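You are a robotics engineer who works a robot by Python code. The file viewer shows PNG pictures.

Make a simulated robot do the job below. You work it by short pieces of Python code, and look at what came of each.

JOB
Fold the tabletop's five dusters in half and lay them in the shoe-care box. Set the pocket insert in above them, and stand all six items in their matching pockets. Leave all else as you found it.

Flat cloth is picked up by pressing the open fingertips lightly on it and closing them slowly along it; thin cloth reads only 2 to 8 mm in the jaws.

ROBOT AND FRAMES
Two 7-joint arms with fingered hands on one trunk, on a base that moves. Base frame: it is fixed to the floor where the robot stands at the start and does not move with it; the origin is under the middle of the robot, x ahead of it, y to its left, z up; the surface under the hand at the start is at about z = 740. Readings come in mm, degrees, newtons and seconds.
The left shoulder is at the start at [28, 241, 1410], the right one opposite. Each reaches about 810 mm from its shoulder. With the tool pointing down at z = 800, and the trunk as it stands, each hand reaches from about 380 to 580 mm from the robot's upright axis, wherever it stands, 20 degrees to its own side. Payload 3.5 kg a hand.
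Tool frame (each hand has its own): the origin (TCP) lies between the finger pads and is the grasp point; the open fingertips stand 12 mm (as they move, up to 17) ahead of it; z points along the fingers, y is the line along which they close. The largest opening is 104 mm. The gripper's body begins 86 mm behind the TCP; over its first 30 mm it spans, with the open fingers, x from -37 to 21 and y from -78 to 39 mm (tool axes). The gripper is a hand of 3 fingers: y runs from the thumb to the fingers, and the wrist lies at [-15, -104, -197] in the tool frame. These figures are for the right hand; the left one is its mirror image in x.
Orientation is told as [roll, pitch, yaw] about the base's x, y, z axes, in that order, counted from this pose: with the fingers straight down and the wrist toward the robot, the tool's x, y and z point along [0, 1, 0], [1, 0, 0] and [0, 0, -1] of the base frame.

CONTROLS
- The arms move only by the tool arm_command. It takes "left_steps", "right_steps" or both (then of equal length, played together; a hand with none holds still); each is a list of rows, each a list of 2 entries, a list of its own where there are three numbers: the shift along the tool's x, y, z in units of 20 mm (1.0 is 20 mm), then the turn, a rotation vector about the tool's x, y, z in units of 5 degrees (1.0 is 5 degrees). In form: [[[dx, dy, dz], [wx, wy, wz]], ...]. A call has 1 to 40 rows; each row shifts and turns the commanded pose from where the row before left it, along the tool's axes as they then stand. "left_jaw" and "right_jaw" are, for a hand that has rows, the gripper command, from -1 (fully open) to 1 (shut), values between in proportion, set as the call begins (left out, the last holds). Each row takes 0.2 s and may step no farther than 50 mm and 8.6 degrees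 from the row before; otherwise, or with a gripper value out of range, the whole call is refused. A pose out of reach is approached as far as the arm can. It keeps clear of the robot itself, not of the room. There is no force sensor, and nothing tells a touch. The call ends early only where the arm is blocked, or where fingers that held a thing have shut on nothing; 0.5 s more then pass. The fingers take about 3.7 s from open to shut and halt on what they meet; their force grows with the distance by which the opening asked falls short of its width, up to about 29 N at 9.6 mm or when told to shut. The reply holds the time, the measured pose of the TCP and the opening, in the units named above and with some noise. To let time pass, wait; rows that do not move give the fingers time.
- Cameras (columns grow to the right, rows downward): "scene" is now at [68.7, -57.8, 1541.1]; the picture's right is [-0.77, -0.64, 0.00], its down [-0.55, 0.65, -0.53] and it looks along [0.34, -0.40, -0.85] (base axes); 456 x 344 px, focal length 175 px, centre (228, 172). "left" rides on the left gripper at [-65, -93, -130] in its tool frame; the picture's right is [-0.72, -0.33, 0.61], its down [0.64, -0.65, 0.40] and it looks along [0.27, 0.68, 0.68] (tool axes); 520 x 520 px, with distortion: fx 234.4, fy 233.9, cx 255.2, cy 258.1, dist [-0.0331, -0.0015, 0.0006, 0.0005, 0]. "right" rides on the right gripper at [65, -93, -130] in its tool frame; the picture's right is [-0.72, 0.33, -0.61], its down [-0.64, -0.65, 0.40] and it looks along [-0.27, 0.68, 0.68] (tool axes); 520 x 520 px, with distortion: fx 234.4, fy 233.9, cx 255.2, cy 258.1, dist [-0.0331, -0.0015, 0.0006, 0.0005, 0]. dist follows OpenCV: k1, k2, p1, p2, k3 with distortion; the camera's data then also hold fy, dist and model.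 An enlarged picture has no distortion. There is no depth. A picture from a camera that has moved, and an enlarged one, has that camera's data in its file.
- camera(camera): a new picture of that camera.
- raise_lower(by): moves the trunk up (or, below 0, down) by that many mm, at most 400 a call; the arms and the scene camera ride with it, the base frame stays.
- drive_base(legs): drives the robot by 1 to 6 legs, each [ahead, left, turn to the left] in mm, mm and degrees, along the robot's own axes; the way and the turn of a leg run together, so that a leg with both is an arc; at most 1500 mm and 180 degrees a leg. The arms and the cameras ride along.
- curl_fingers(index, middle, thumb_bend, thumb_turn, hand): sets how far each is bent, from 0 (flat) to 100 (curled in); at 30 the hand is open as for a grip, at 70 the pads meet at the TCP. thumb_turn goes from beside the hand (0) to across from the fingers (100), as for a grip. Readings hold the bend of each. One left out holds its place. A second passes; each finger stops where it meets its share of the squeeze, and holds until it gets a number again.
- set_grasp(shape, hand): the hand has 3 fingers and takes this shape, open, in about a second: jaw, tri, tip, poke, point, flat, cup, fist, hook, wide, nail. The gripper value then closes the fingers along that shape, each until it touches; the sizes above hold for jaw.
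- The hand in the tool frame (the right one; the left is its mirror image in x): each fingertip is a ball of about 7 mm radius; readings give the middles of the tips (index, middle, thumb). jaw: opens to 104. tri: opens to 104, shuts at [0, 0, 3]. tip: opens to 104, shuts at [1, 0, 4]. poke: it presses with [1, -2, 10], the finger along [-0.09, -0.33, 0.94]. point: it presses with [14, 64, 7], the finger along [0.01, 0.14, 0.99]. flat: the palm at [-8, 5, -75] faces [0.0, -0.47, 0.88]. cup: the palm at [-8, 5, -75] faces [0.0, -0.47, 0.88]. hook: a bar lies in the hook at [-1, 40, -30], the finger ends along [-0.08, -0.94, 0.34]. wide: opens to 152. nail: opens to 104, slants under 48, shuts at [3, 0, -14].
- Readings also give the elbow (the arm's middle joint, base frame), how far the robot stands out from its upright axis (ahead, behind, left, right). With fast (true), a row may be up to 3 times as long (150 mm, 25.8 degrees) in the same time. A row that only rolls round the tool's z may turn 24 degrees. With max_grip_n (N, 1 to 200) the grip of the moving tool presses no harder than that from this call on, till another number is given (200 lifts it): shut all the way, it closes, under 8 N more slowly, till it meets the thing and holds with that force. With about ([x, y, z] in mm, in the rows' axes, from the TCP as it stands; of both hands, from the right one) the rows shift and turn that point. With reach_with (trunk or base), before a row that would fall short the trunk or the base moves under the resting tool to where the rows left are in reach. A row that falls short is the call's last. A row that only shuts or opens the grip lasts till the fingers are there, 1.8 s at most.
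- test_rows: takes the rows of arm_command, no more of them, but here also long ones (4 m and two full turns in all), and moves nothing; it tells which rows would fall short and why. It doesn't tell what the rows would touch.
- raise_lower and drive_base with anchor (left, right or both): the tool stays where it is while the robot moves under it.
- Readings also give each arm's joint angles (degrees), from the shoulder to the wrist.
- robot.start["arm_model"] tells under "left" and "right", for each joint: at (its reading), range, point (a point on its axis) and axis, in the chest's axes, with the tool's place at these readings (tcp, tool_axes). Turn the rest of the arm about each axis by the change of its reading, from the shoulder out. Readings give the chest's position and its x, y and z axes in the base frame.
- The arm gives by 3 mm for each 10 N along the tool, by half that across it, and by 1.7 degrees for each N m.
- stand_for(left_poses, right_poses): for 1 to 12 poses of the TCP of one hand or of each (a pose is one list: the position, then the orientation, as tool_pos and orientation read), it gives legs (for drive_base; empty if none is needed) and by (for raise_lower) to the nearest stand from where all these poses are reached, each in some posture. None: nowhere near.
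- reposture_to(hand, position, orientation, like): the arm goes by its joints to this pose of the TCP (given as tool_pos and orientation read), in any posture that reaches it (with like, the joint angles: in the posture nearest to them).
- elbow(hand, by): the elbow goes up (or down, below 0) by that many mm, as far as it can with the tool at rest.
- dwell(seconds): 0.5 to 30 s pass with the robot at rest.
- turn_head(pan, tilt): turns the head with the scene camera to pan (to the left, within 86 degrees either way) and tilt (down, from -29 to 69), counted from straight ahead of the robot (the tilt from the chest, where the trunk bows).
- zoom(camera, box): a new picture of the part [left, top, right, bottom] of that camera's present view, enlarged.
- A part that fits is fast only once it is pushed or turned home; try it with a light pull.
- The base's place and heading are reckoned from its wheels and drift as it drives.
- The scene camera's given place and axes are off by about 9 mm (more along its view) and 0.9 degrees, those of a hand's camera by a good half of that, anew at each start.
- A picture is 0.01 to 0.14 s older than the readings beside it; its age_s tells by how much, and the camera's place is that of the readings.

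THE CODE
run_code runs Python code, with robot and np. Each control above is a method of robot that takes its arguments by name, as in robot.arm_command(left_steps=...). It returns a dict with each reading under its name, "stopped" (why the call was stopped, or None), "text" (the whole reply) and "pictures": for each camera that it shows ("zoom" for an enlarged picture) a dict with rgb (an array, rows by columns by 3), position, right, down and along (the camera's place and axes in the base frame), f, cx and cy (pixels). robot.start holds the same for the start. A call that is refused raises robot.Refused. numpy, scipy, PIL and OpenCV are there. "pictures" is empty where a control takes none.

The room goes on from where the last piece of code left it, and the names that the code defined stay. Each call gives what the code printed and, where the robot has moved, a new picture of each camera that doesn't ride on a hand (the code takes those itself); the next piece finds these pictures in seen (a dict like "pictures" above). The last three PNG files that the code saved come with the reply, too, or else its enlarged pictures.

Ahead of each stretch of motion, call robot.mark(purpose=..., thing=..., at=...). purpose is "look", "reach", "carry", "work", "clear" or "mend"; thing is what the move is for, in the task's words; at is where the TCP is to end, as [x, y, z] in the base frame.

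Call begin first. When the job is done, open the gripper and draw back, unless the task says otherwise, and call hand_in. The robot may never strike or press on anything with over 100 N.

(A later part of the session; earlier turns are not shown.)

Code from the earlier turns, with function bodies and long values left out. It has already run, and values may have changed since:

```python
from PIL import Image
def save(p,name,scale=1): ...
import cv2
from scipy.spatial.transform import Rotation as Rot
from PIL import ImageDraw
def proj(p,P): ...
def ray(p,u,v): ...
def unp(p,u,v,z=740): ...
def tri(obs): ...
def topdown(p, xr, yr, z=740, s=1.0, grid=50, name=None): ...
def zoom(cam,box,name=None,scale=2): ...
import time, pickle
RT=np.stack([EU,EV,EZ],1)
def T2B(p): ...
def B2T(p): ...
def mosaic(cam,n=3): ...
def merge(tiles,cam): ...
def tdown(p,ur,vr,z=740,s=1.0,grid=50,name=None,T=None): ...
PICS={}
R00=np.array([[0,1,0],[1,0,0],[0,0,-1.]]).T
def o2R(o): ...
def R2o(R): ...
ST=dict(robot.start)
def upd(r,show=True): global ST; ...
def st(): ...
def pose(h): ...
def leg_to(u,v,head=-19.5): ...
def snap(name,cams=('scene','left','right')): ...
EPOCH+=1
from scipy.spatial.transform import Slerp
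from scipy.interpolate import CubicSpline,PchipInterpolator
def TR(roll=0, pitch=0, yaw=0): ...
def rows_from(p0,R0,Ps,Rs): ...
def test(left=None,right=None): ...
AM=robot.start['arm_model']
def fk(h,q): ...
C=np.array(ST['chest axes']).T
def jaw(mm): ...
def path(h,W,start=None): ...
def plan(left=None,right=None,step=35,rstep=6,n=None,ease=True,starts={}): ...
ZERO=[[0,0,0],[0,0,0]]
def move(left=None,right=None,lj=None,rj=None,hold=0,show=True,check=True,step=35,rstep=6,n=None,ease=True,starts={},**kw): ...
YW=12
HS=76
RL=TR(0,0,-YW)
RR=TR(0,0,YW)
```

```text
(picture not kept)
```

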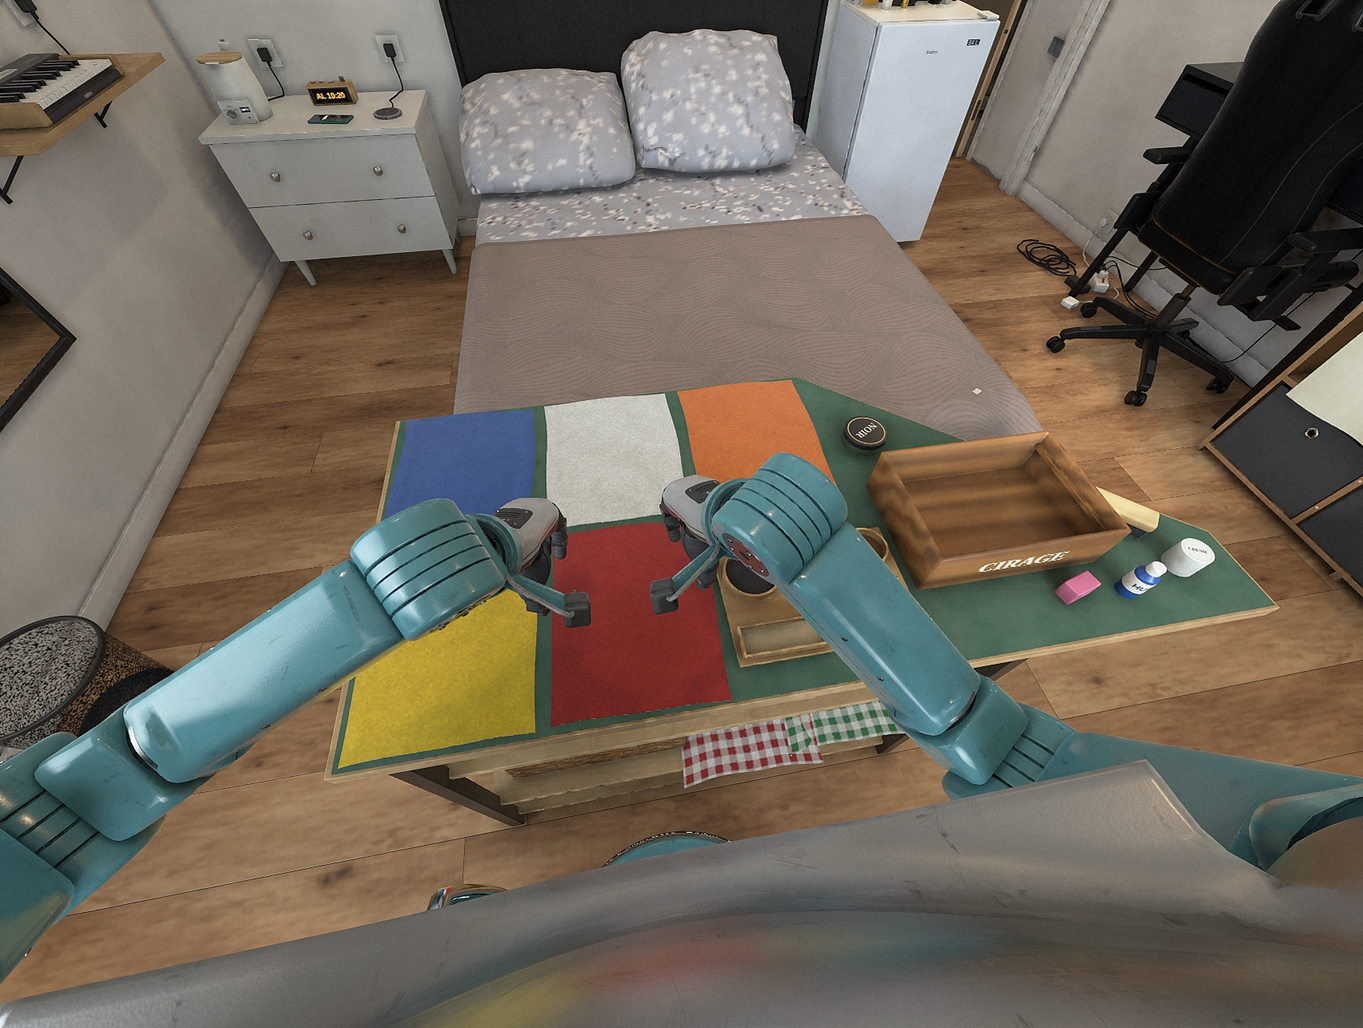

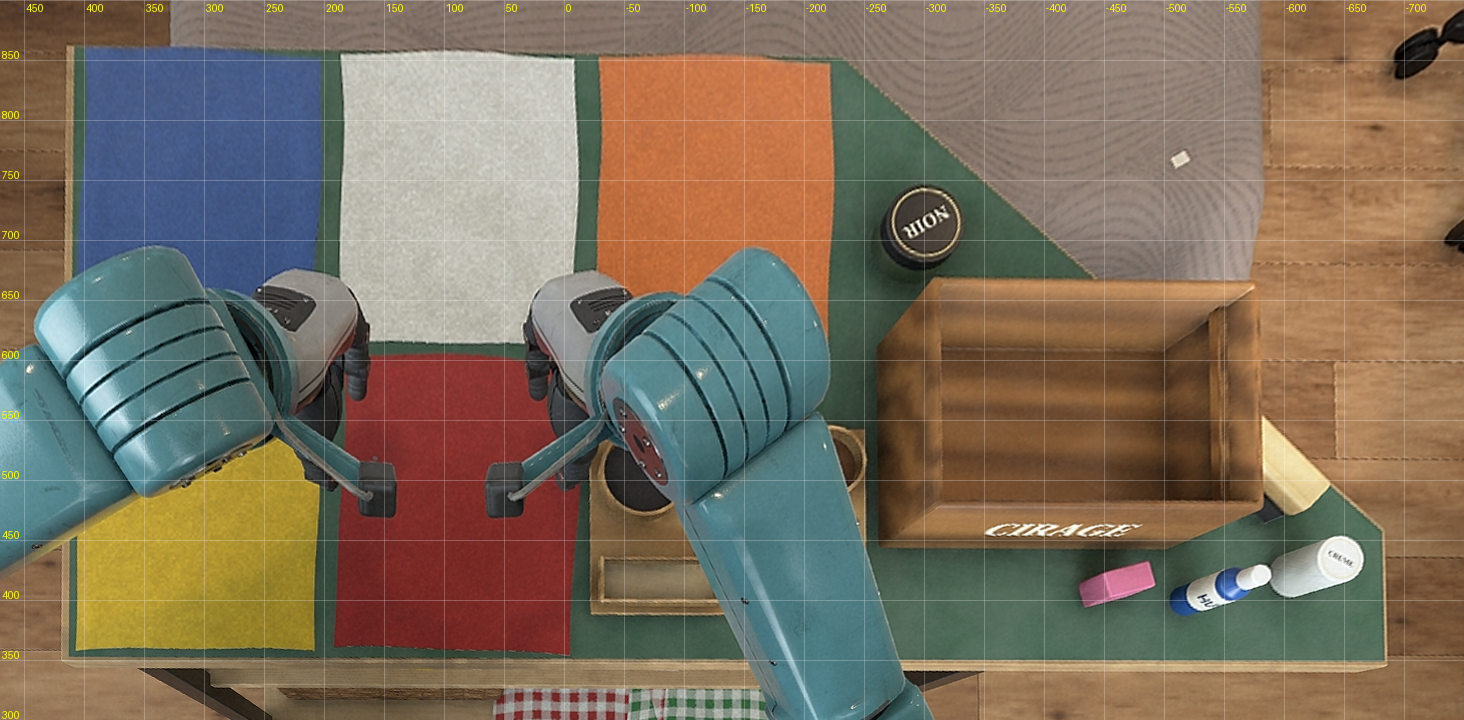

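```python
from scipy.optimize import least_squares
from scipy.sparse import lil_matrix
def snap(name,cams=('scene','left','right')):
    for c in cams:
        p=merge(mosaic(c,4 if c=='scene' else 3),c)
        p['state']={k:v for k,v in ST.items() if k not in('pictures','arm_model','text')};p['epoch']=EPOCH
        PICS[c[0].upper()+name]=p
CAL={c:np.zeros(7) for c in('scene','left','right')}
DR={0:np.zeros(3),1:np.zeros(3)}
def Rcam(p):
    M=np.stack([p['right'],p['down'],p['along']],1);U,_,V=np.linalg.svd(M);return U@V
def cor(p,cal=None,dr=None,world=True):
    # camera with its mount error taken out; world=True also takes out the base's drift
    c=CAL[p['cam']] if cal is None else cal
    R=Rcam(p);pos=p['position']+R@c[:3];R=R@Rot.from_rotvec(np.radians(c[3:6])).as_matrix()
    if world:
        d=DR.get(p['epoch'],np.zeros(3)) if dr is None else dr
        b=np.array(p['state']['robot x, y, heading'][:2]+[0]);Z=Rot.from_rotvec([0,0,np.radians(d[2])]).as_matrix()
        pos=Z@(pos-b)+b+T2B([d[0],d[1],0]);R=Z@R
    q=dict(p);q.update(position=pos,right=R[:,0],down=R[:,1],along=R[:,2],f=p['f']*(1+c[6]/100));return q
def patch(p,c,half,s=2.):
    return np.asarray(tdown(p,(c[0]-half,c[0]+half),(c[1]-half,c[1]+half),z=c[2],s=s,grid=0)).astype(np.float32)
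def feat(im):
    im=np.log(cv2.GaussianBlur(im,(0,0),1.5)+12)
    gx=cv2.Sobel(im,cv2.CV_32F,1,0);gy=cv2.Sobel(im,cv2.CV_32F,0,1)
    return np.concatenate([gx,gy],2)
def ncc(big,tpl):
    a=feat(big);b=feat(tpl)[3:-3,3:-3];a=a[3:-3,3:-3]
    num=sum(cv2.matchTemplate(np.ascontiguousarray(a[...,k]),np.ascontiguousarray(b[...,k]),cv2.TM_CCORR) for k in range(6))
    e=cv2.matchTemplate((a**2).sum(2),np.ones(b.shape[:2],np.float32),cv2.TM_CCORR)
    m=num/np.sqrt(np.maximum(e,1e-6)*(b**2).sum())
    i,j=np.unravel_index(np.argmax(m),m.shape);di=dj=0
    if 0<i<m.shape[0]-1 and 0<j<m.shape[1]-1:
        di=0.5*(m[i-1,j]-m[i+1,j])/(m[i-1,j]-2*m[i,j]+m[i+1,j]);dj=0.5*(m[i,j-1]-m[i,j+1])/(m[i,j-1]-2*m[i,j]+m[i,j+1])
    else: return 0,0,0
    return m[i,j],i+di-(m.shape[0]-1)/2,j+dj-(m.shape[1]-1)/2
def match(pref,c,p,half=13,search=24,s=2.):
    tpl=patch(pref,c,half,s);big=patch(p,c,half+search,s)
    sc,di,dj=ncc(big,tpl)
    X=np.array([c[0]-di/s,c[1]-dj/s,c[2]])
    return sc,X,proj(p,T2B(X))[0]
LM={'y_nl':(357,409),'y_nr':(356,212),'y_fl':(608,410),'y_fr':(607,213),'r_nl':(360,195),'r_nr':(353,-2),'r_fl':(606,190),'r_fr':(602,-8),
    'o_nl':(611,-22),'o_nr':(607,-218),'i_nl':(385,-20),'i_nr':(385,-249),'i_fl':(541,-18),'i_fr':(540,-248)}
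OBS={}
for n,c in LM.items():
    c=np.array([c[0],c[1],741. if n[0]!='i' else 743.]);ref=cor(PICS['S1'] if n not in('r_nr',) else PICS['S3'])
    OBS[n]={};s=''
    for k,p in PICS.items():
        sc,X,uv=match(ref,c,cor(p),half=11 if n[0]=='i' else 14)
        if sc>0.72: OBS[n][k]=uv;s+=' %s %.2f(%.0f,%.0f)'%(k,sc,X[0]-c[0],X[1]-c[1])
    print(n,s)
Image.new('RGB',(8,8)).save('a.png')
```

```text
y_nl  S0 0.96(2,1) S1 1.00(0,-0) S2 0.98(-0,-0) S3 0.94(3,-4)
y_nr  L0 0.87(4,-3) S0 0.86(1,-0) S1 1.00(0,0) S2 0.95(-0,-0) L2 0.81(6,-3) S3 0.84(3,-4) L3 0.82(5,-3)
y_fl  S0 0.92(4,1) S1 1.00(-0,-0) S2 0.97(-0,-0)
y_fr  S0 0.92(3,-1) S1 1.00(-0,0) L1 0.76(10,-2)
r_nl  L0 0.82(4,-3) S0 0.87(1,-1) S1 1.00(0,-0) S2 0.97(-0,-0) L2 0.82(6,-3) S3 0.85(3,-4) L3 0.81(5,-3)
r_nr  L0 0.85(1,-1) S0 0.83(-3,1) L1 0.86(1,-1) S2 0.86(-3,3) S3 1.00(0,0) R3 0.74(6,-9)
r_fl  R0 0.89(9,-24) L0 0.85(10,-1) S0 0.95(3,-2) S1 1.00(0,-0) L2 0.76(10,-20) R2 0.93(9,-15) R3 0.93(9,-14)
r_fr  R0 0.89(10,-21) L0 0.89(11,-5) S0 0.91(1,-2) S1 1.00(0,0) L1 0.90(11,-5) R1 0.88(6,-22) L2 0.87(10,-5) R2 0.80(12,11) L3 0.89(10,-5)
o_nl  R0 0.79(11,-20) L0 0.82(12,-6) S0 0.82(2,-3) S1 1.00(0,-0) L1 0.84(12,-6)
o_nr  R0 0.87(13,-21) L0 0.83(12,-10) S0 0.86(0,-3) S1 1.00(0,0) L1 0.85(13,-11) R1 0.87(8,-23) S2 0.96(-0,0) R2 0.87(13,-20) R3 0.86(13,-19)
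i_nl  L0 0.84(5,-4) S0 0.85(0,-2) S1 1.00(0,-0) L1 0.89(5,-5) S2 0.97(-0,-0) R2 0.88(8,-12) S3 0.92(3,-3) R3 0.89(8,-12)
i_nr  R0 0.92(9,-18) S1 1.00(0,0) R1 0.94(6,-19)
i_fl  L0 0.85(10,-5) S0 0.93(1,-2) S1 1.00(-0,0) L1 0.86(10,-5) L2 0.85(9,-4) R2 0.87(10,-14) L3 0.86(8,-4) R3 0.89(10,-13)
i_fr  R0 0.82(11,-20) S0 0.85(-1,-3) S1 1.00(-0,0) R1 0.81(8,-21) S2 0.93(-0,-0) S3 0.83(2,-1)
at 11 s; pictures: a.png
```

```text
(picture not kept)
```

```python
sift=cv2.SIFT_create(nfeatures=6000,contrastThreshold=0.02)
KP={}
def getkp(k):
    if k not in KP:
        g=cv2.cvtColor(PICS[k]['rgb'],cv2.COLOR_RGB2GRAY)
        kp,de=sift.detectAndCompute(g,None)
        de=np.sqrt(de/np.maximum(de.sum(1,keepdims=True),1e-6))
        KP[k]=(np.array([q.pt for q in kp]),de.astype(np.float32))
    return KP[k]
def rays(p,uv):
    d=np.c_[(uv[:,0]-p['cx'])/p['f'],(uv[:,1]-p['cy'])/p['f'],np.ones(len(uv))]@np.stack([p['right'],p['down'],p['along']])
    return d/np.linalg.norm(d,axis=1,keepdims=True)
def tracks(keys,tol=2.5):
    par={}
    def find(a):
        while par.setdefault(a,a)!=a: par[a]=par[par[a]];a=par[a]
        return a
    bf=cv2.BFMatcher()
    for i,a in enumerate(keys):
        for b in keys[i+1:]:
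            pa,pb=cor(PICS[a]),cor(PICS[b]);base=pb['position']-pa['position']
            if np.linalg.norm(base)<30: continue
            (ua,da),(ub,db)=getkp(a),getkp(b)
            m=[x[0] for x in bf.knnMatch(da,db,k=2) if x[0].distance<0.72*x[1].distance]
            if not m: continue
            ia=np.array([x.queryIdx for x in m]);ib=np.array([x.trainIdx for x in m])
            ra,rb=rays(pa,ua[ia]),rays(pb,ub[ib])
            n=np.cross(base,ra);n/=np.linalg.norm(n,axis=1,keepdims=True)
            e=np.degrees(np.abs((n*rb).sum(1)))
            same=(PICS[a]['cam']==PICS[b]['cam'])&(np.linalg.norm(ua[ia]-ub[ib],axis=1)<2)
            for j in np.where((e<tol)&~same)[0]: par[find((a,ia[j]))]=find((b,ib[j]))
    G={}
    for x in list(par): G.setdefault(find(x),[]).append(x)
    out=[]
    for g in G.values():
        if len({k for k,_ in g})!=len(g): continue
        out.append({k:KP[k][0][i] for k,i in g})
    return out
t0=time.time()
keys=['S0','L0','R0','S1','L1','R1','L2','R2','S3']
TK=tracks(keys);print(len(TK),time.time()-t0)
from collections import Counter
print(Counter(''.join(sorted({k[0] for k in t})) for t in TK))
def crop(p,c,half,scale=3,marks=(),name=None):
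    x0,y0=int(c[0]-half),int(c[1]-half)
    im=Image.fromarray(p['rgb']).crop((x0,y0,x0+2*half,y0+2*half)).resize((int(2*half*scale),int(2*half*scale)),Image.BICUBIC)
    D=ImageDraw.Draw(im)
    for m in marks:
        x,y=(m[0]-x0+.5)*scale,(m[1]-y0+.5)*scale;r=(m[2] if len(m)>2 else 1)*scale
        D.ellipse([x-r,y-r,x+r,y+r],outline=(0,255,0));D.point((x,y),fill=(0,255,0))
    if name: im.save(name)
    return im,(x0,y0)
def tipsB(stt,h): return np.array(stt[h+'_tool_pos'])+np.array(stt[h+'_fingertips'])@o2R(stt[h+'_orientation']).T
def tipmarks(p,h):
    X=tipsB(p['state'],h);uv=proj(p,X);return [(u,v,7*p['f']/((x-p['position'])@p['along'])) for (u,v),x in zip(uv,X)]
def sheet(ims,name,cols=2):
    w=max(i.width for i in ims);h=max(i.height for i in ims);rows=(len(ims)+cols-1)//cols
    S=Image.new('RGB',(w*cols,h*rows))
    for k,i in enumerate(ims): S.paste(i,((k%cols)*w,(k//cols)*h))
    S.save(name)
ims=[]
for k,h in(('L2','left'),('R2','right'),('L2','right'),('R2','left')):
    mk=tipmarks(PICS[k],h);c=np.mean([m[:2] for m in (mk[0],mk[2])],0);im,o=crop(PICS[k],c,230,1.5,mk);ims.append(im);print(k,h,o,np.array(mk))
sheet(ims,'a.png')
```

```text
3210 19.490171670913696
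Counter({'S': 889, 'LR': 494, 'RS': 465, 'LRS': 421, 'L': 398, 'R': 309, 'LS': 234})
L2 left (599, 710) [[ 795.3  832.9   24.1]
 [ 754.3  870.6   23.5]
 [ 864.3 1048.3   31.2]]
R2 right (535, 711) [[ 803.9  832.7   24.1]
 [ 845.1  871.1   23.6]
 [ 726.5 1050.2   31.1]]
L2 right (1028, 228) [[1096.1  472.8   26.2]
 [1132.3  418.3   26.2]
 [1421.8  444.5   35.9]]
R2 left (105, 224) [[498.8 474.9  26.3]
 [463.4 420.9  26.2]
 [171.8 433.9  36.4]]
at 11 s; pictures: a.png
```

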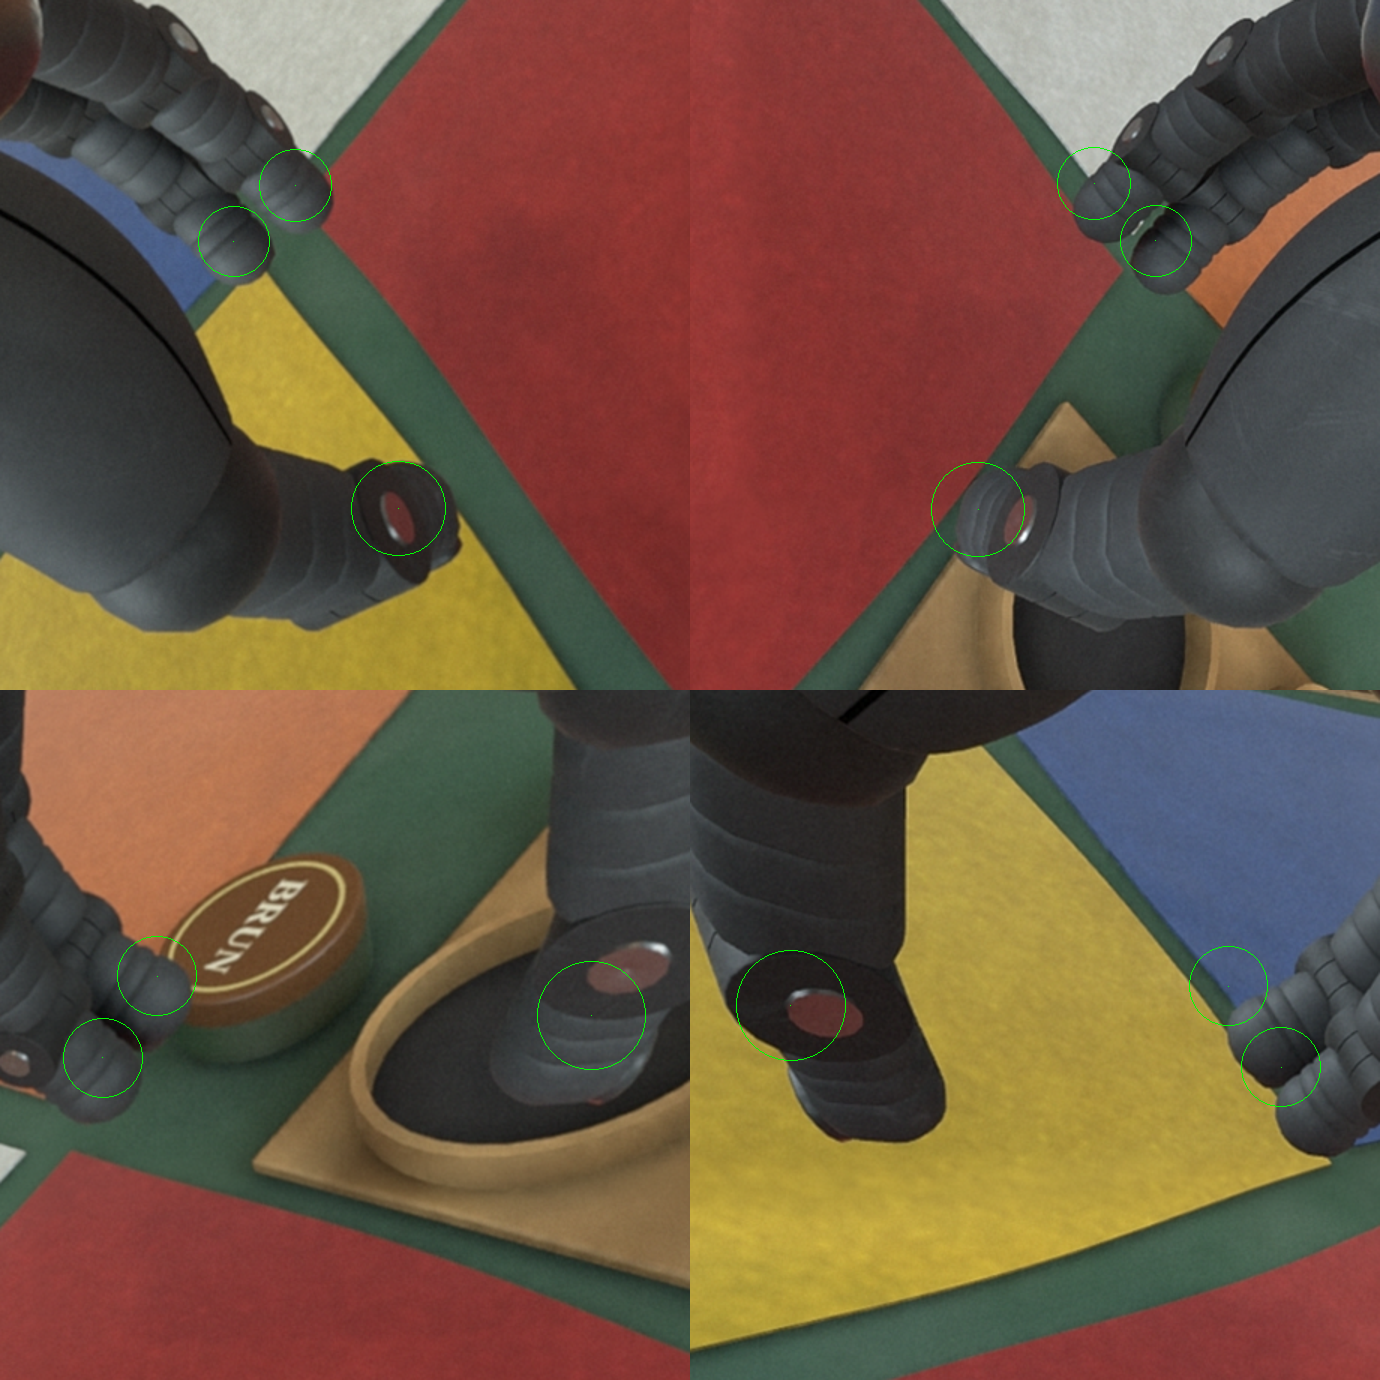

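```python
PP={}   # per-picture small corrections
def cor2(k,cal=None,dr=None,pp=None,world=True):
    q=cor(PICS[k],cal,dr,world);e=PP.get(k,np.zeros(6)) if pp is None else pp
    Z=Rot.from_rotvec(np.radians(e[3:])).as_matrix()
    q.update(position=q['position']+e[:3],right=Z@q['right'],down=Z@q['down'],along=Z@q['along']);return q
def BA(TK,keys,extra=None,fix_epoch=1,iters=3,verbose=True,sig=0.05,fixcal=False):
    TK=[{k:v for k,v in t.items() if k in keys} for t in TK];TK=[t for t in TK if len(t)>1]
    eps=sorted({PICS[k]['epoch'] for k in keys}-{fix_epoch});cams=('scene','left','right')
    x=np.r_[np.concatenate([CAL[c] for c in cams]),np.concatenate([DR.get(e,np.zeros(3)) for e in eps]+[np.zeros(0)]),np.concatenate([PP.get(k,np.zeros(6)) for k in keys])]
    x0=np.zeros_like(x)
    sg=np.r_[[6,6,9,.6,.6,.6,.3],[4,4,4,.4,.4,.4,.3],[4,4,4,.4,.4,.4,.3],np.tile([20,20,1.5],len(eps)),np.concatenate([[.7,.7,.7,.1,.1,.1] if k[0]!='S' else [1,1,1,.12,.12,.12] for k in keys])]
    if fixcal: x0[:21]=x[:21];sg[:21]*=0.02
    def cam(x):
        cal={c:x[7*i:7*i+7] for i,c in enumerate(cams)};dr={e:x[21+3*i:24+3*i] for i,e in enumerate(eps)};dr[fix_epoch]=DR.get(fix_epoch,np.zeros(3))
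        o=21+3*len(eps)
        return cal,dr,{k:x[o+6*i:o+6*i+6] for i,k in enumerate(keys)}
    for it in range(iters):
        ti=np.array([i for i,t in enumerate(TK) for k in t]);ki=np.array([keys.index(k) for t in TK for k in t]);uv=np.array([t[k] for t in TK for k in t])
        msk=[ki==j for j in range(len(keys))]
        def core(x):
            cal,dr,pp=cam(x);O=np.zeros((len(ti),3));D=np.zeros((len(ti),3));Q={}
            for j,k in enumerate(keys):
                q=cor2(k,cal[PICS[k]['cam']],dr[PICS[k]['epoch']],pp[k]);Q[k]=q
                if msk[j].any(): O[msk[j]]=q['position'];D[msk[j]]=rays(q,uv[msk[j]])
            M=np.eye(3)-D[:,:,None]*D[:,None,:];w=np.ones(len(ti));MO=np.einsum('nij,nj->ni',M,O)
            for _ in range(2):
                A=np.stack([np.bincount(ti,w*M[:,a,b],len(TK)) for a in range(3) for b in range(3)],1).reshape(-1,3,3)+1e-12*np.eye(3)
                b=np.stack([np.bincount(ti,w*MO[:,a],len(TK)) for a in range(3)],1)
                X=np.linalg.solve(A,b[...,None])[...,0];V=X[ti]-O;d=np.maximum(np.linalg.norm(V,axis=1),30);w=(500/d)**2
            return np.degrees(np.cross(D,V/d[:,None])),X,(V*D).sum(1),Q
        e,X,dep,_=core(x);en=np.linalg.norm(e,axis=1)
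        good=np.ones(len(TK),bool);good[ti[dep<120]]=False
        if it>0: good[ti[en>(0.5 if it==1 else 0.2)]]=False
        gm=good[ti]
        def f(x):
            e,X,dep,Q=core(x);e=e[gm]/sig;n=np.linalg.norm(e,axis=1,keepdims=True)+1e-9
            cs=8 if it==0 else 2
            e=e*np.sqrt(cs**2*np.log1p((n/cs)**2))/n*0.5
            return np.r_[e.ravel(),(x-x0)/sg,extra(Q) if extra else []]
        s=least_squares(f,x,x_scale=sg,max_nfev=12,diff_step=None);x=s.x
        e,X,dep,_=core(x)
        if verbose: print(it,good.sum(),'median deg %.3f'%np.median(np.linalg.norm(e[gm],axis=1)))
    cal,dr,pp=cam(x)
    for c in cams: CAL[c]=cal[c].copy()
    for e_ in eps: DR[e_]=dr[e_].copy()
    for k in keys: PP[k]=pp[k].copy()
    sd=np.sqrt(np.diag(np.linalg.inv(s.jac.T@s.jac)))
    if verbose:
        for i,c in enumerate(cams): print(c,np.round(CAL[c],2).tolist(),'sd',np.round(sd[7*i:7*i+7],2).tolist())
        print({e:np.round(v,2).tolist() for e,v in DR.items()})
    return TK,X,good
t0=time.time()
TKp=[dict(v) for v in OBS.values()]
res=BA(TK+TKp*3,keys);print(time.time()-t0)
for k in keys: print(k,np.round(PP[k],2).tolist())
for n,o in OBS.items():
    X,r=tri([(cor2(k),*uv) for k,uv in o.items() if k in keys]);print(n,B2T(X),r)
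```

```text
0 3206 median deg 0.014
1 3120 median deg 0.012
2 3053 median deg 0.012
scene [-4.24, 7.31, -9.38, 1.02, 0.58, -0.22, 0.05] sd [1.63, 2.17, 2.75, 0.15, 0.13, 0.14, 0.11]
left [1.97, -3.49, 0.62, -0.37, 0.25, 0.22, 0.02] sd [1.96, 1.77, 2.22, 0.13, 0.13, 0.15, 0.07]
right [-3.38, -1.24, -3.13, 0.42, -0.41, 0.18, 0.05] sd [2.09, 1.76, 2.24, 0.14, 0.13, 0.13, 0.09]
{0: [-0.3, -0.16, 0.05], 1: [0.0, 0.0, 0.0]}
16.301080465316772
S0 [0.41, 0.34, 0.1, -0.03, -0.01, 0.01]
L0 [-0.15, -0.22, -0.23, 0.0, -0.01, 0.01]
R0 [-0.04, 0.05, 0.02, 0.01, -0.02, -0.0]
S1 [-0.43, 0.02, -0.1, -0.02, -0.01, -0.0]
L1 [0.19, 0.11, 0.08, 0.01, 0.01, -0.0]
R1 [-0.11, -0.04, 0.16, 0.03, 0.0, 0.01]
L2 [0.03, -0.09, 0.14, 0.01, 0.02, -0.01]
R2 [0.08, 0.14, -0.17, -0.0, 0.01, 0.01]
S3 [0.03, -0.27, -0.02, -0.0, 0.0, -0.01]
y_nl [361.8 406.1 736.4] [0.1 0.1 0. ]
y_nr [360.8 207.9 736.6] [0.3 0.1 0.2 0.1 0.1]
y_fl [618.  408.4 735.3] [0. 0.]
y_fr [616.9 208.7 737.3] [0.  0.  0.1]
r_nl [364.7 190.6 737.1] [0.3 0.1 0.3 0.1 0.1]
r_nr [354.7  -5.9 737. ] [0.1 0.1 0.1 0.1]
r_fl [611.1 179.4 743. ] [ 1.2  3.1  4.   5.3 13.1  2.6]
r_fr [617.1 -12.5 732.4] [ 0.5  3.4  3.8  4.3  3.7  0.1  6.3 20.9]
o_nl [622.3 -30.7 737.6] [0.1 0.2 0.5 0.5 0.2]
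o_nr [ 619.  -231.2  737.5] [0.1 0.1 0.1 0.1 0.1 0.3 0.2]
i_nl [390.5 -27.4 739.6] [0.  0.1 0.2 0.  0.2 0.1]
i_nr [ 390.7 -260.8  739.5] [0.1 0.1 0.2]
i_fl [550.  -25.9 740. ] [0.2 0.1 0.1 0.2 0.2 0.2]
i_fr [ 549.3 -261.   740.3] [0.2 0.  0.2 0.3 0.3]
at 11 s; pictures: none, as the robot has not moved
```

```python
ims=[]
for k,h in(('L2','left'),('R2','right'),('L2','right'),('R2','left')):
    mk=tipmarks(cor2(k),h);mk0=tipmarks(PICS[k],h);c=np.mean([m[:2] for m in (mk0[0],mk0[2])],0);im,o=crop(PICS[k],c,230,1.5,mk);ims.append(im);print(k,h,o)
sheet(ims,'a.png')
sheet([tdown(cor2(k),(340,640),(-40,220),z=737,s=2,grid=20) for k in('S2','L3','R3')],'b.png',3)
```

```text
L2 left (599, 710)
R2 right (535, 711)
L2 right (1028, 228)
R2 left (105, 224)
at 11 s; pictures: a.png, b.png
```

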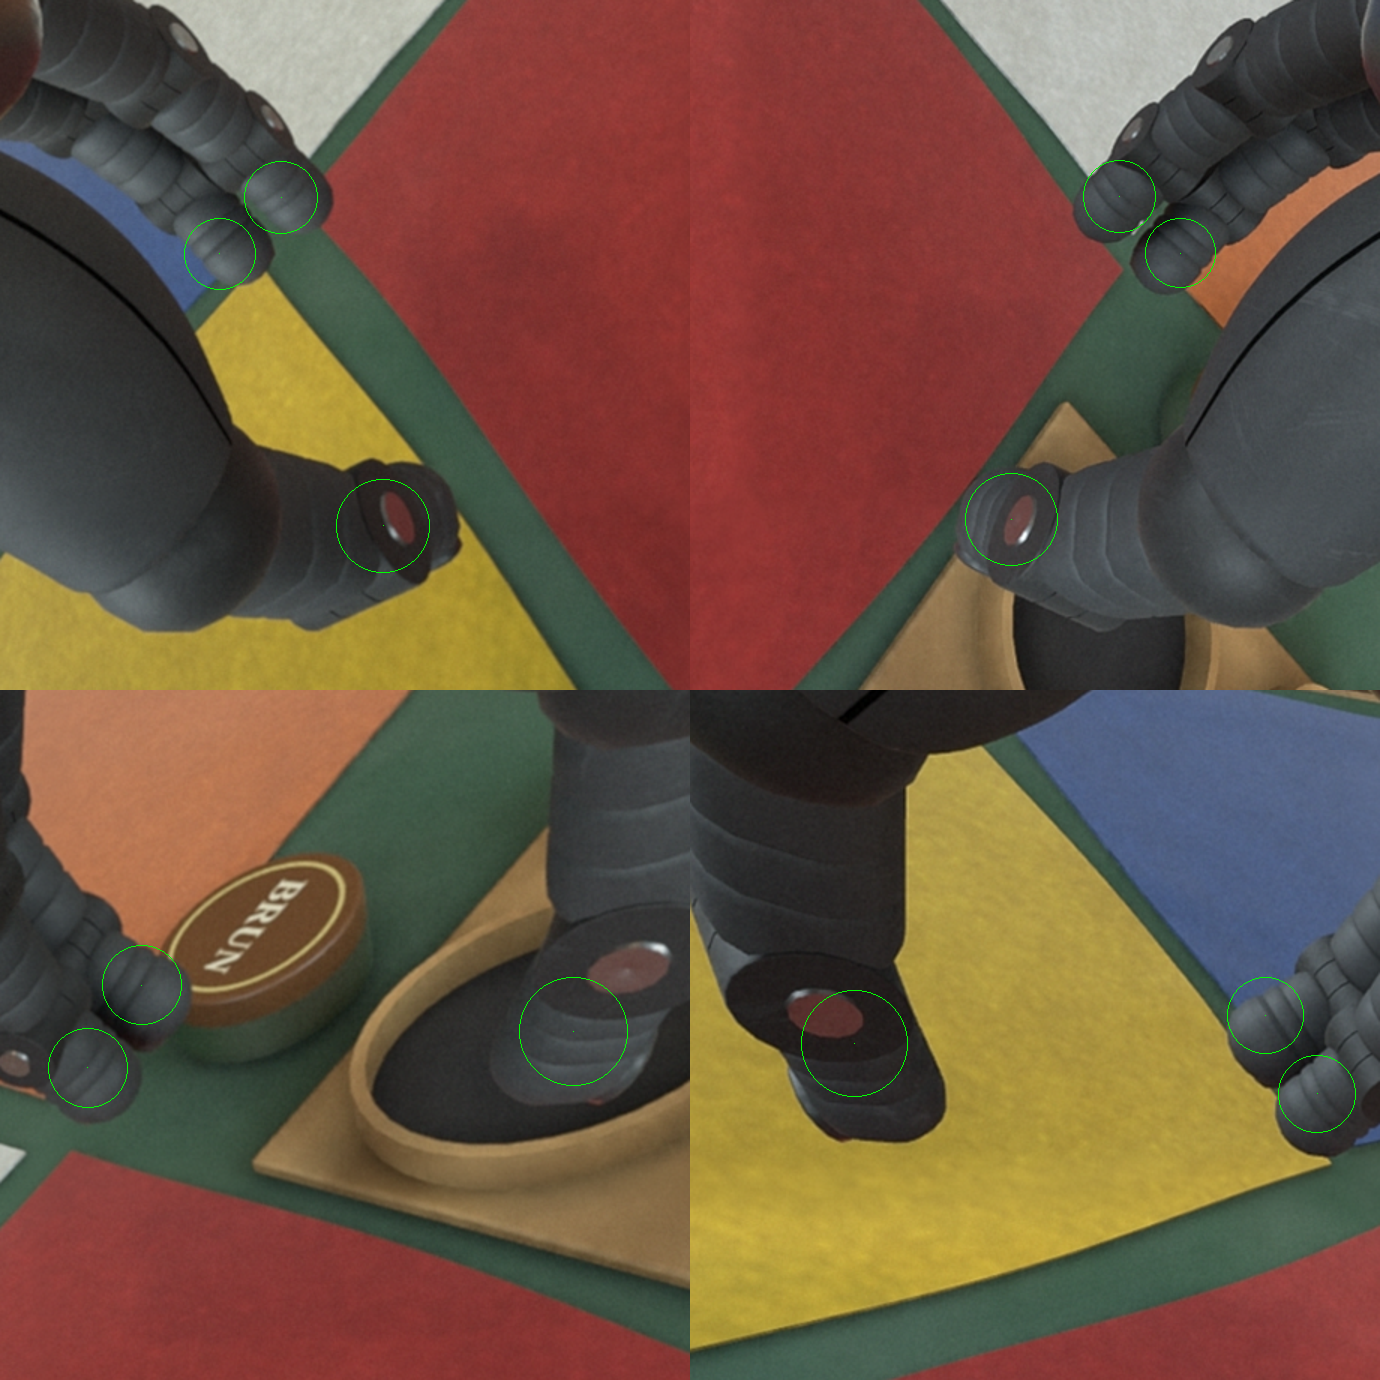

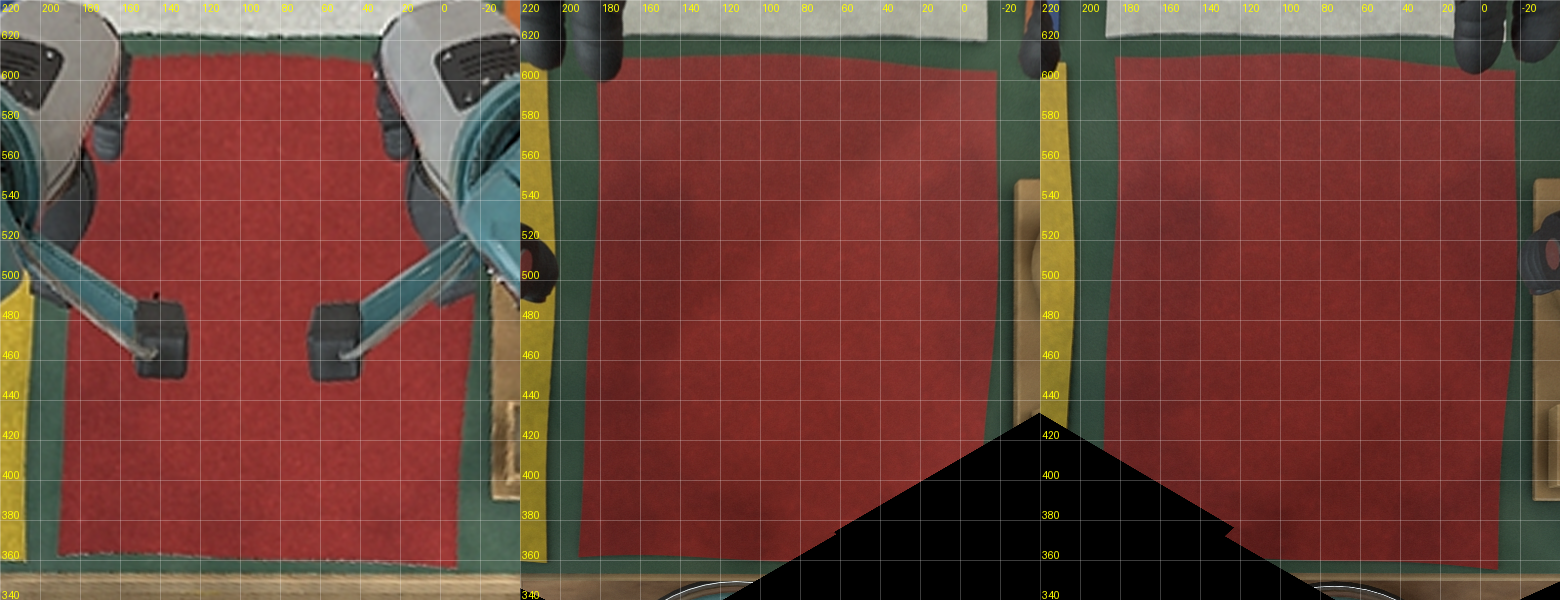

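```python
robot.mark(purpose='reach',thing='red duster',at=T2B([483.5,85,751]).tolist())
RL=TR(0,0,-YW-2);RR=TR(0,0,YW-2)
move(left=[([486.3,161.3,775],RL),([486.3,161.3,751],RL)],right=[([481,9.3,775],RR),([481,9.3,751],RR)],step=20)
print(ST['left_fingertips'],ST['right_fingertips'])
snap('4',('left','right'))
def handviews(n,name='a.png',half=330,scale=1.05):
    ims=[]
    for k,h in(('L'+n,'left'),('R'+n,'right'),('R'+n,'left'),('L'+n,'right')):
        q=cor2(k,world=False);c=proj(q,np.array(q['state'][h+'_tool_pos']))[0];im,o=crop(PICS[k],c,half,scale);ims.append(im)
    sheet(ims,name)
handviews('4')
```

```text
t 13.0 stopped: None | base [80.2, 71.6, -19.8] chest [126.0, 52.2, 1190.8] pitch 8.0 travel [-285.0, 469.0] out [500.0, 240.0, 420.0, 360.0]
  left uvz [486.6 160.5 752.5] ori [0.0, -0.1, -33.3] open 49.2 bend [51.0, 51.0, 51.0, 100.0] q [34.5, 27.5, -63.8, 109.8, 6.1, -73.4, 54.8] elb [258.3 447.9 943. ]
  right uvz [481.    8.6 752.5] ori [-0.1, 0.0, -9.3] open 49.2 bend [51.0, 51.0, 51.0, 100.0] q [14.1, 14.1, -38.5, 111.5, -4.1, -75.3, 32.1] elb [ 174.6 -205.5  895. ]
   err left [ 0.3 -0.8  1.5]
   err right [ 0.  -0.7  1.5]
[[-6.1, 32.4, 3.7], [11.4, 31.0, 3.7], [0.3, -32.9, 2.3]] [[5.7, 32.8, 3.0], [-10.7, 30.9, 4.0], [0.0, -33.1, 3.4]]
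at 13 s; pictures: scene, a.png
```

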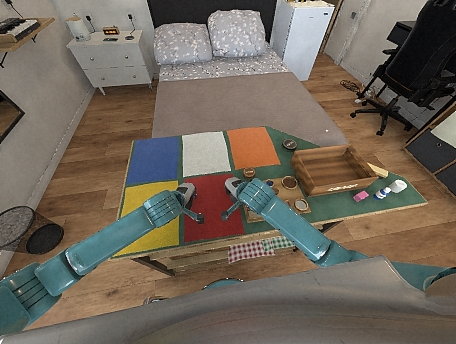

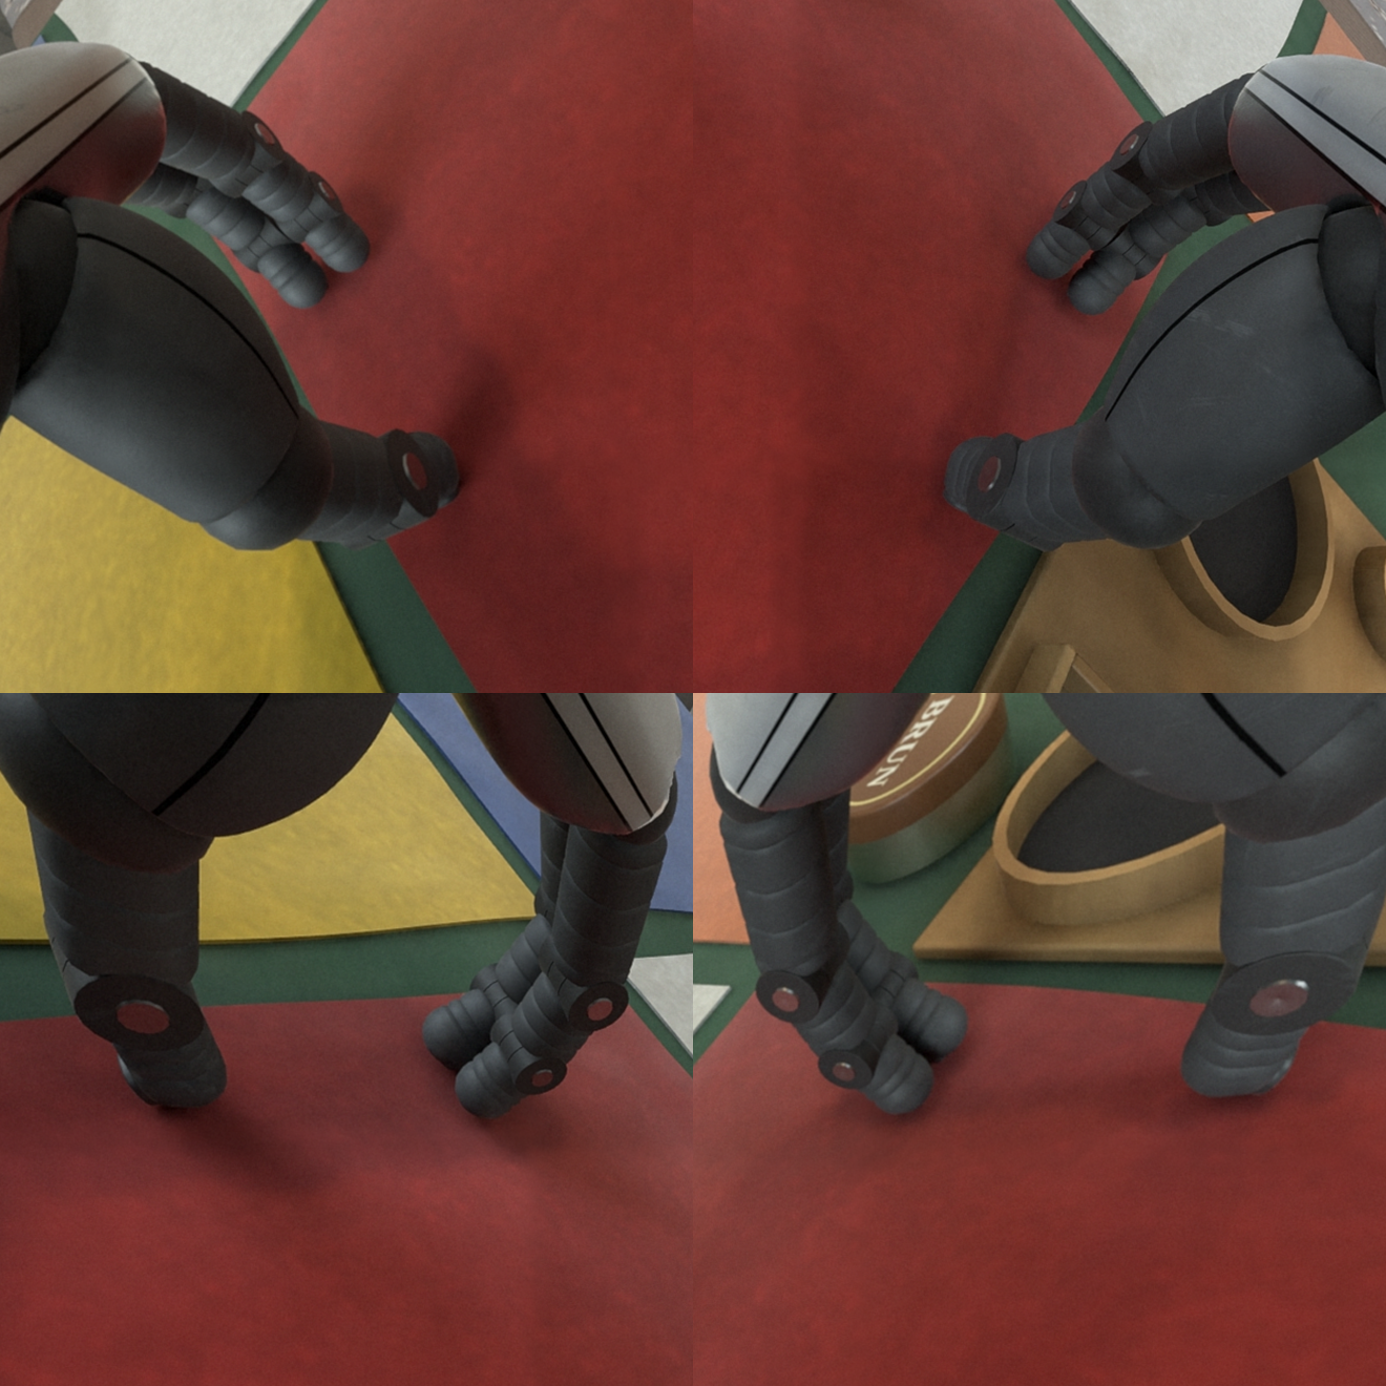

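```python
def rel(dl=None,dr=None,n=1,hold=0,lj=None,rj=None,show=True,**kw):
    # shift told in table axes, no turn
    for h,d in(('left',dl),('right',dr)):
        if d is None: continue
        R=pose(h)[1];kw[h+'_steps']=[[(R.T@T2B(d)/20/n).tolist(),[0,0,0]]]*n+[ZERO]*hold
    if lj is not None: kw['left_jaw']=lj
    if rj is not None: kw['right_jaw']=rj
    r=upd(robot.arm_command(**kw),show)
    if show: print('  tips',ST['left_fingertips'],ST['right_fingertips'])
    return r
robot.mark(purpose='work',thing='red duster',at=T2B([483.5,85,749]).tolist())
r=rel([0,0,-2],[0,0,-2],hold=1)
print(r['text'])
```

```text
t 13.9 stopped: None | base [80.2, 71.6, -19.9] chest [125.6, 52.3, 1190.7] pitch 8.0 travel [-285.0, 469.0] out [500.0, 240.0, 430.0, 360.0]
  left uvz [486.7 160.6 752.3] ori [-0.1, -0.1, -33.3] open 49.6 bend [51.0, 51.0, 51.0, 100.0] q [34.5, 27.5, -63.7, 109.7, 6.2, -73.2, 54.8] elb [258.3 447.9 943. ]
  right uvz [480.9   8.7 752.4] ori [0.0, -0.1, -9.3] open 49.6 bend [51.0, 51.0, 51.0, 100.0] q [14.1, 14.0, -38.5, 111.5, -4.2, -75.3, 32.2] elb [ 174.6 -205.5  895. ]
  tips [[-6.1, 32.4, 3.7], [11.4, 31.0, 3.7], [0.3, -32.9, 2.3]] [[5.7, 32.8, 3.0], [-10.5, 32.0, 3.4], [0.0, -33.1, 3.4]]
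time_s: 13.9
left_tool_pos: [512.4, -11.1, 752.3]
left_orientation: [-0.1, -0.1, -33.3]
left_opening: 49.6
left_shape: jaw
left_bend: [51.0, 51.0, 51.0, 100.0]
left_fingertips: [[-6.1, 32.4, 3.7], [11.4, 31.0, 3.7], [0.3, -32.9, 2.3]]
left_joint angles: [34.5, 27.5, -63.7, 109.7, 6.2, -73.2, 54.8]
left_elbow: [393.0, 336.0, 943.0]
right_tool_pos: [456.2, -152.3, 752.4]
right_orientation: [0.0, -0.1, -9.3]
right_opening: 49.6
right_shape: jaw
right_bend: [51.0, 51.0, 51.0, 100.0]
right_fingertips: [[5.7, 32.8, 3.0], [-10.5, 32.0, 3.4], [0.0, -33.1, 3.4]]
right_joint angles: [14.1, 14.0, -38.5, 111.5, -4.2, -75.3, 32.2]
right_elbow: [96.0, -252.0, 895.0]
left joints allow a turn about the tool's z of: [220.0, -80.0]
right joints allow a turn about the tool's z of: [40.0, -220.0]
trunk travel left (down, up): [-285.0, 469.0]
robot x, y, heading: [80.2, 71.6, -19.9]
stands out: [500.0, 240.0, 430.0, 360.0]
chest position: [125.6, 52.3, 1190.7]
chest axes: [[0.9326, -0.333, -0.1389], [0.3363, 0.9418, 0.0001], [0.1308, -0.0468, 0.9903]]
head pan, tilt: [-9.9, 55.0]
at 14 s; pictures: scene
```

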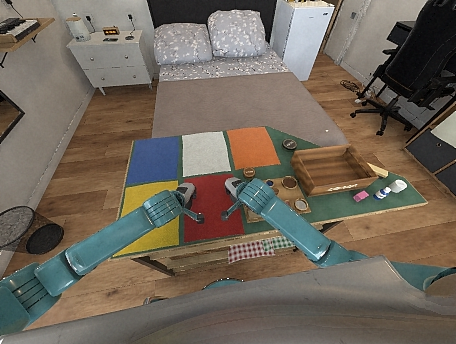

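```python
r=rel([0,0,0],[0,0,0],hold=3,lj=jaw(22),rj=jaw(22))
snap('5',('left','right'));handviews('5',half=420,scale=0.85)
```

```text
t 15.8 stopped: None | base [80.3, 71.6, -19.8] chest [126.2, 52.0, 1190.7] pitch 8.0 travel [-285.0, 469.0] out [490.0, 240.0, 420.0, 360.0]
  left uvz [487.2 160.  751.1] ori [-0.1, -0.2, -33.3] open 12.0 bend [71.0, 68.0, 66.0, 100.0] q [34.4, 27.4, -63.8, 109.5, 6.1, -73.0, 54.8] elb [258.3 447.9 943. ]
  right uvz [481.7   9.  750.9] ori [0.0, -0.2, -9.3] open 12.0 bend [70.0, 68.0, 66.0, 100.0] q [14.0, 14.0, -38.6, 111.3, -4.3, -74.8, 32.2] elb [ 174.6 -205.5  895. ]
  tips [[-5.7, 7.2, 2.7], [11.4, 11.5, 2.6], [-0.9, -9.5, 0.8]] [[5.6, 8.1, 3.1], [-11.2, 10.9, 2.2], [1.0, -8.1, 1.3]]
at 16 s; pictures: scene, a.png
```

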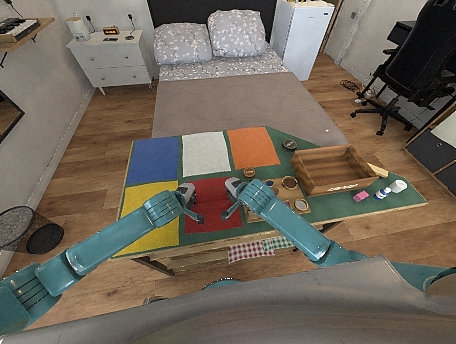

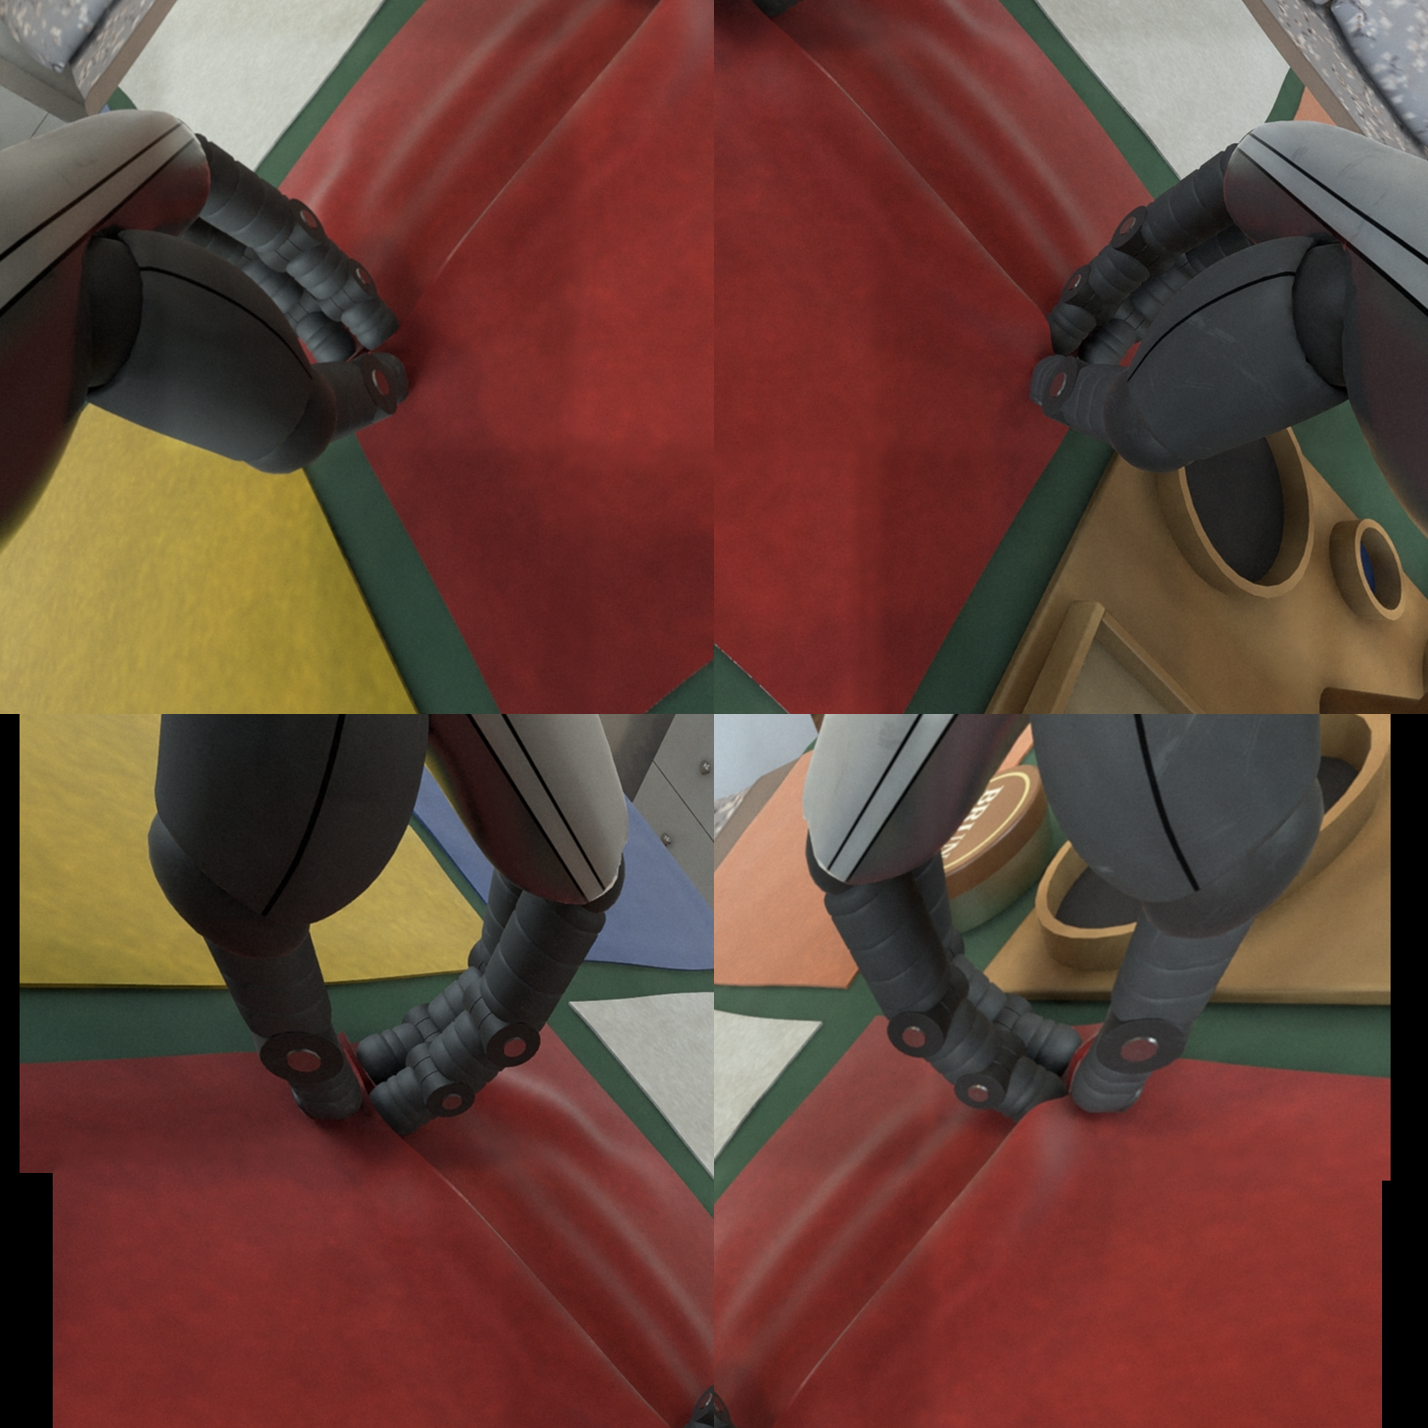

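```python
snap('5',('scene',))
sheet([tdown(cor2(k),(340,640),(-40,220),z=738,s=2,grid=20) for k in('S5','L5','R5')],'b.png',3)
handviews('5',half=130,scale=2.6)
```

```text
at 16 s; pictures: b.png, a.png
```

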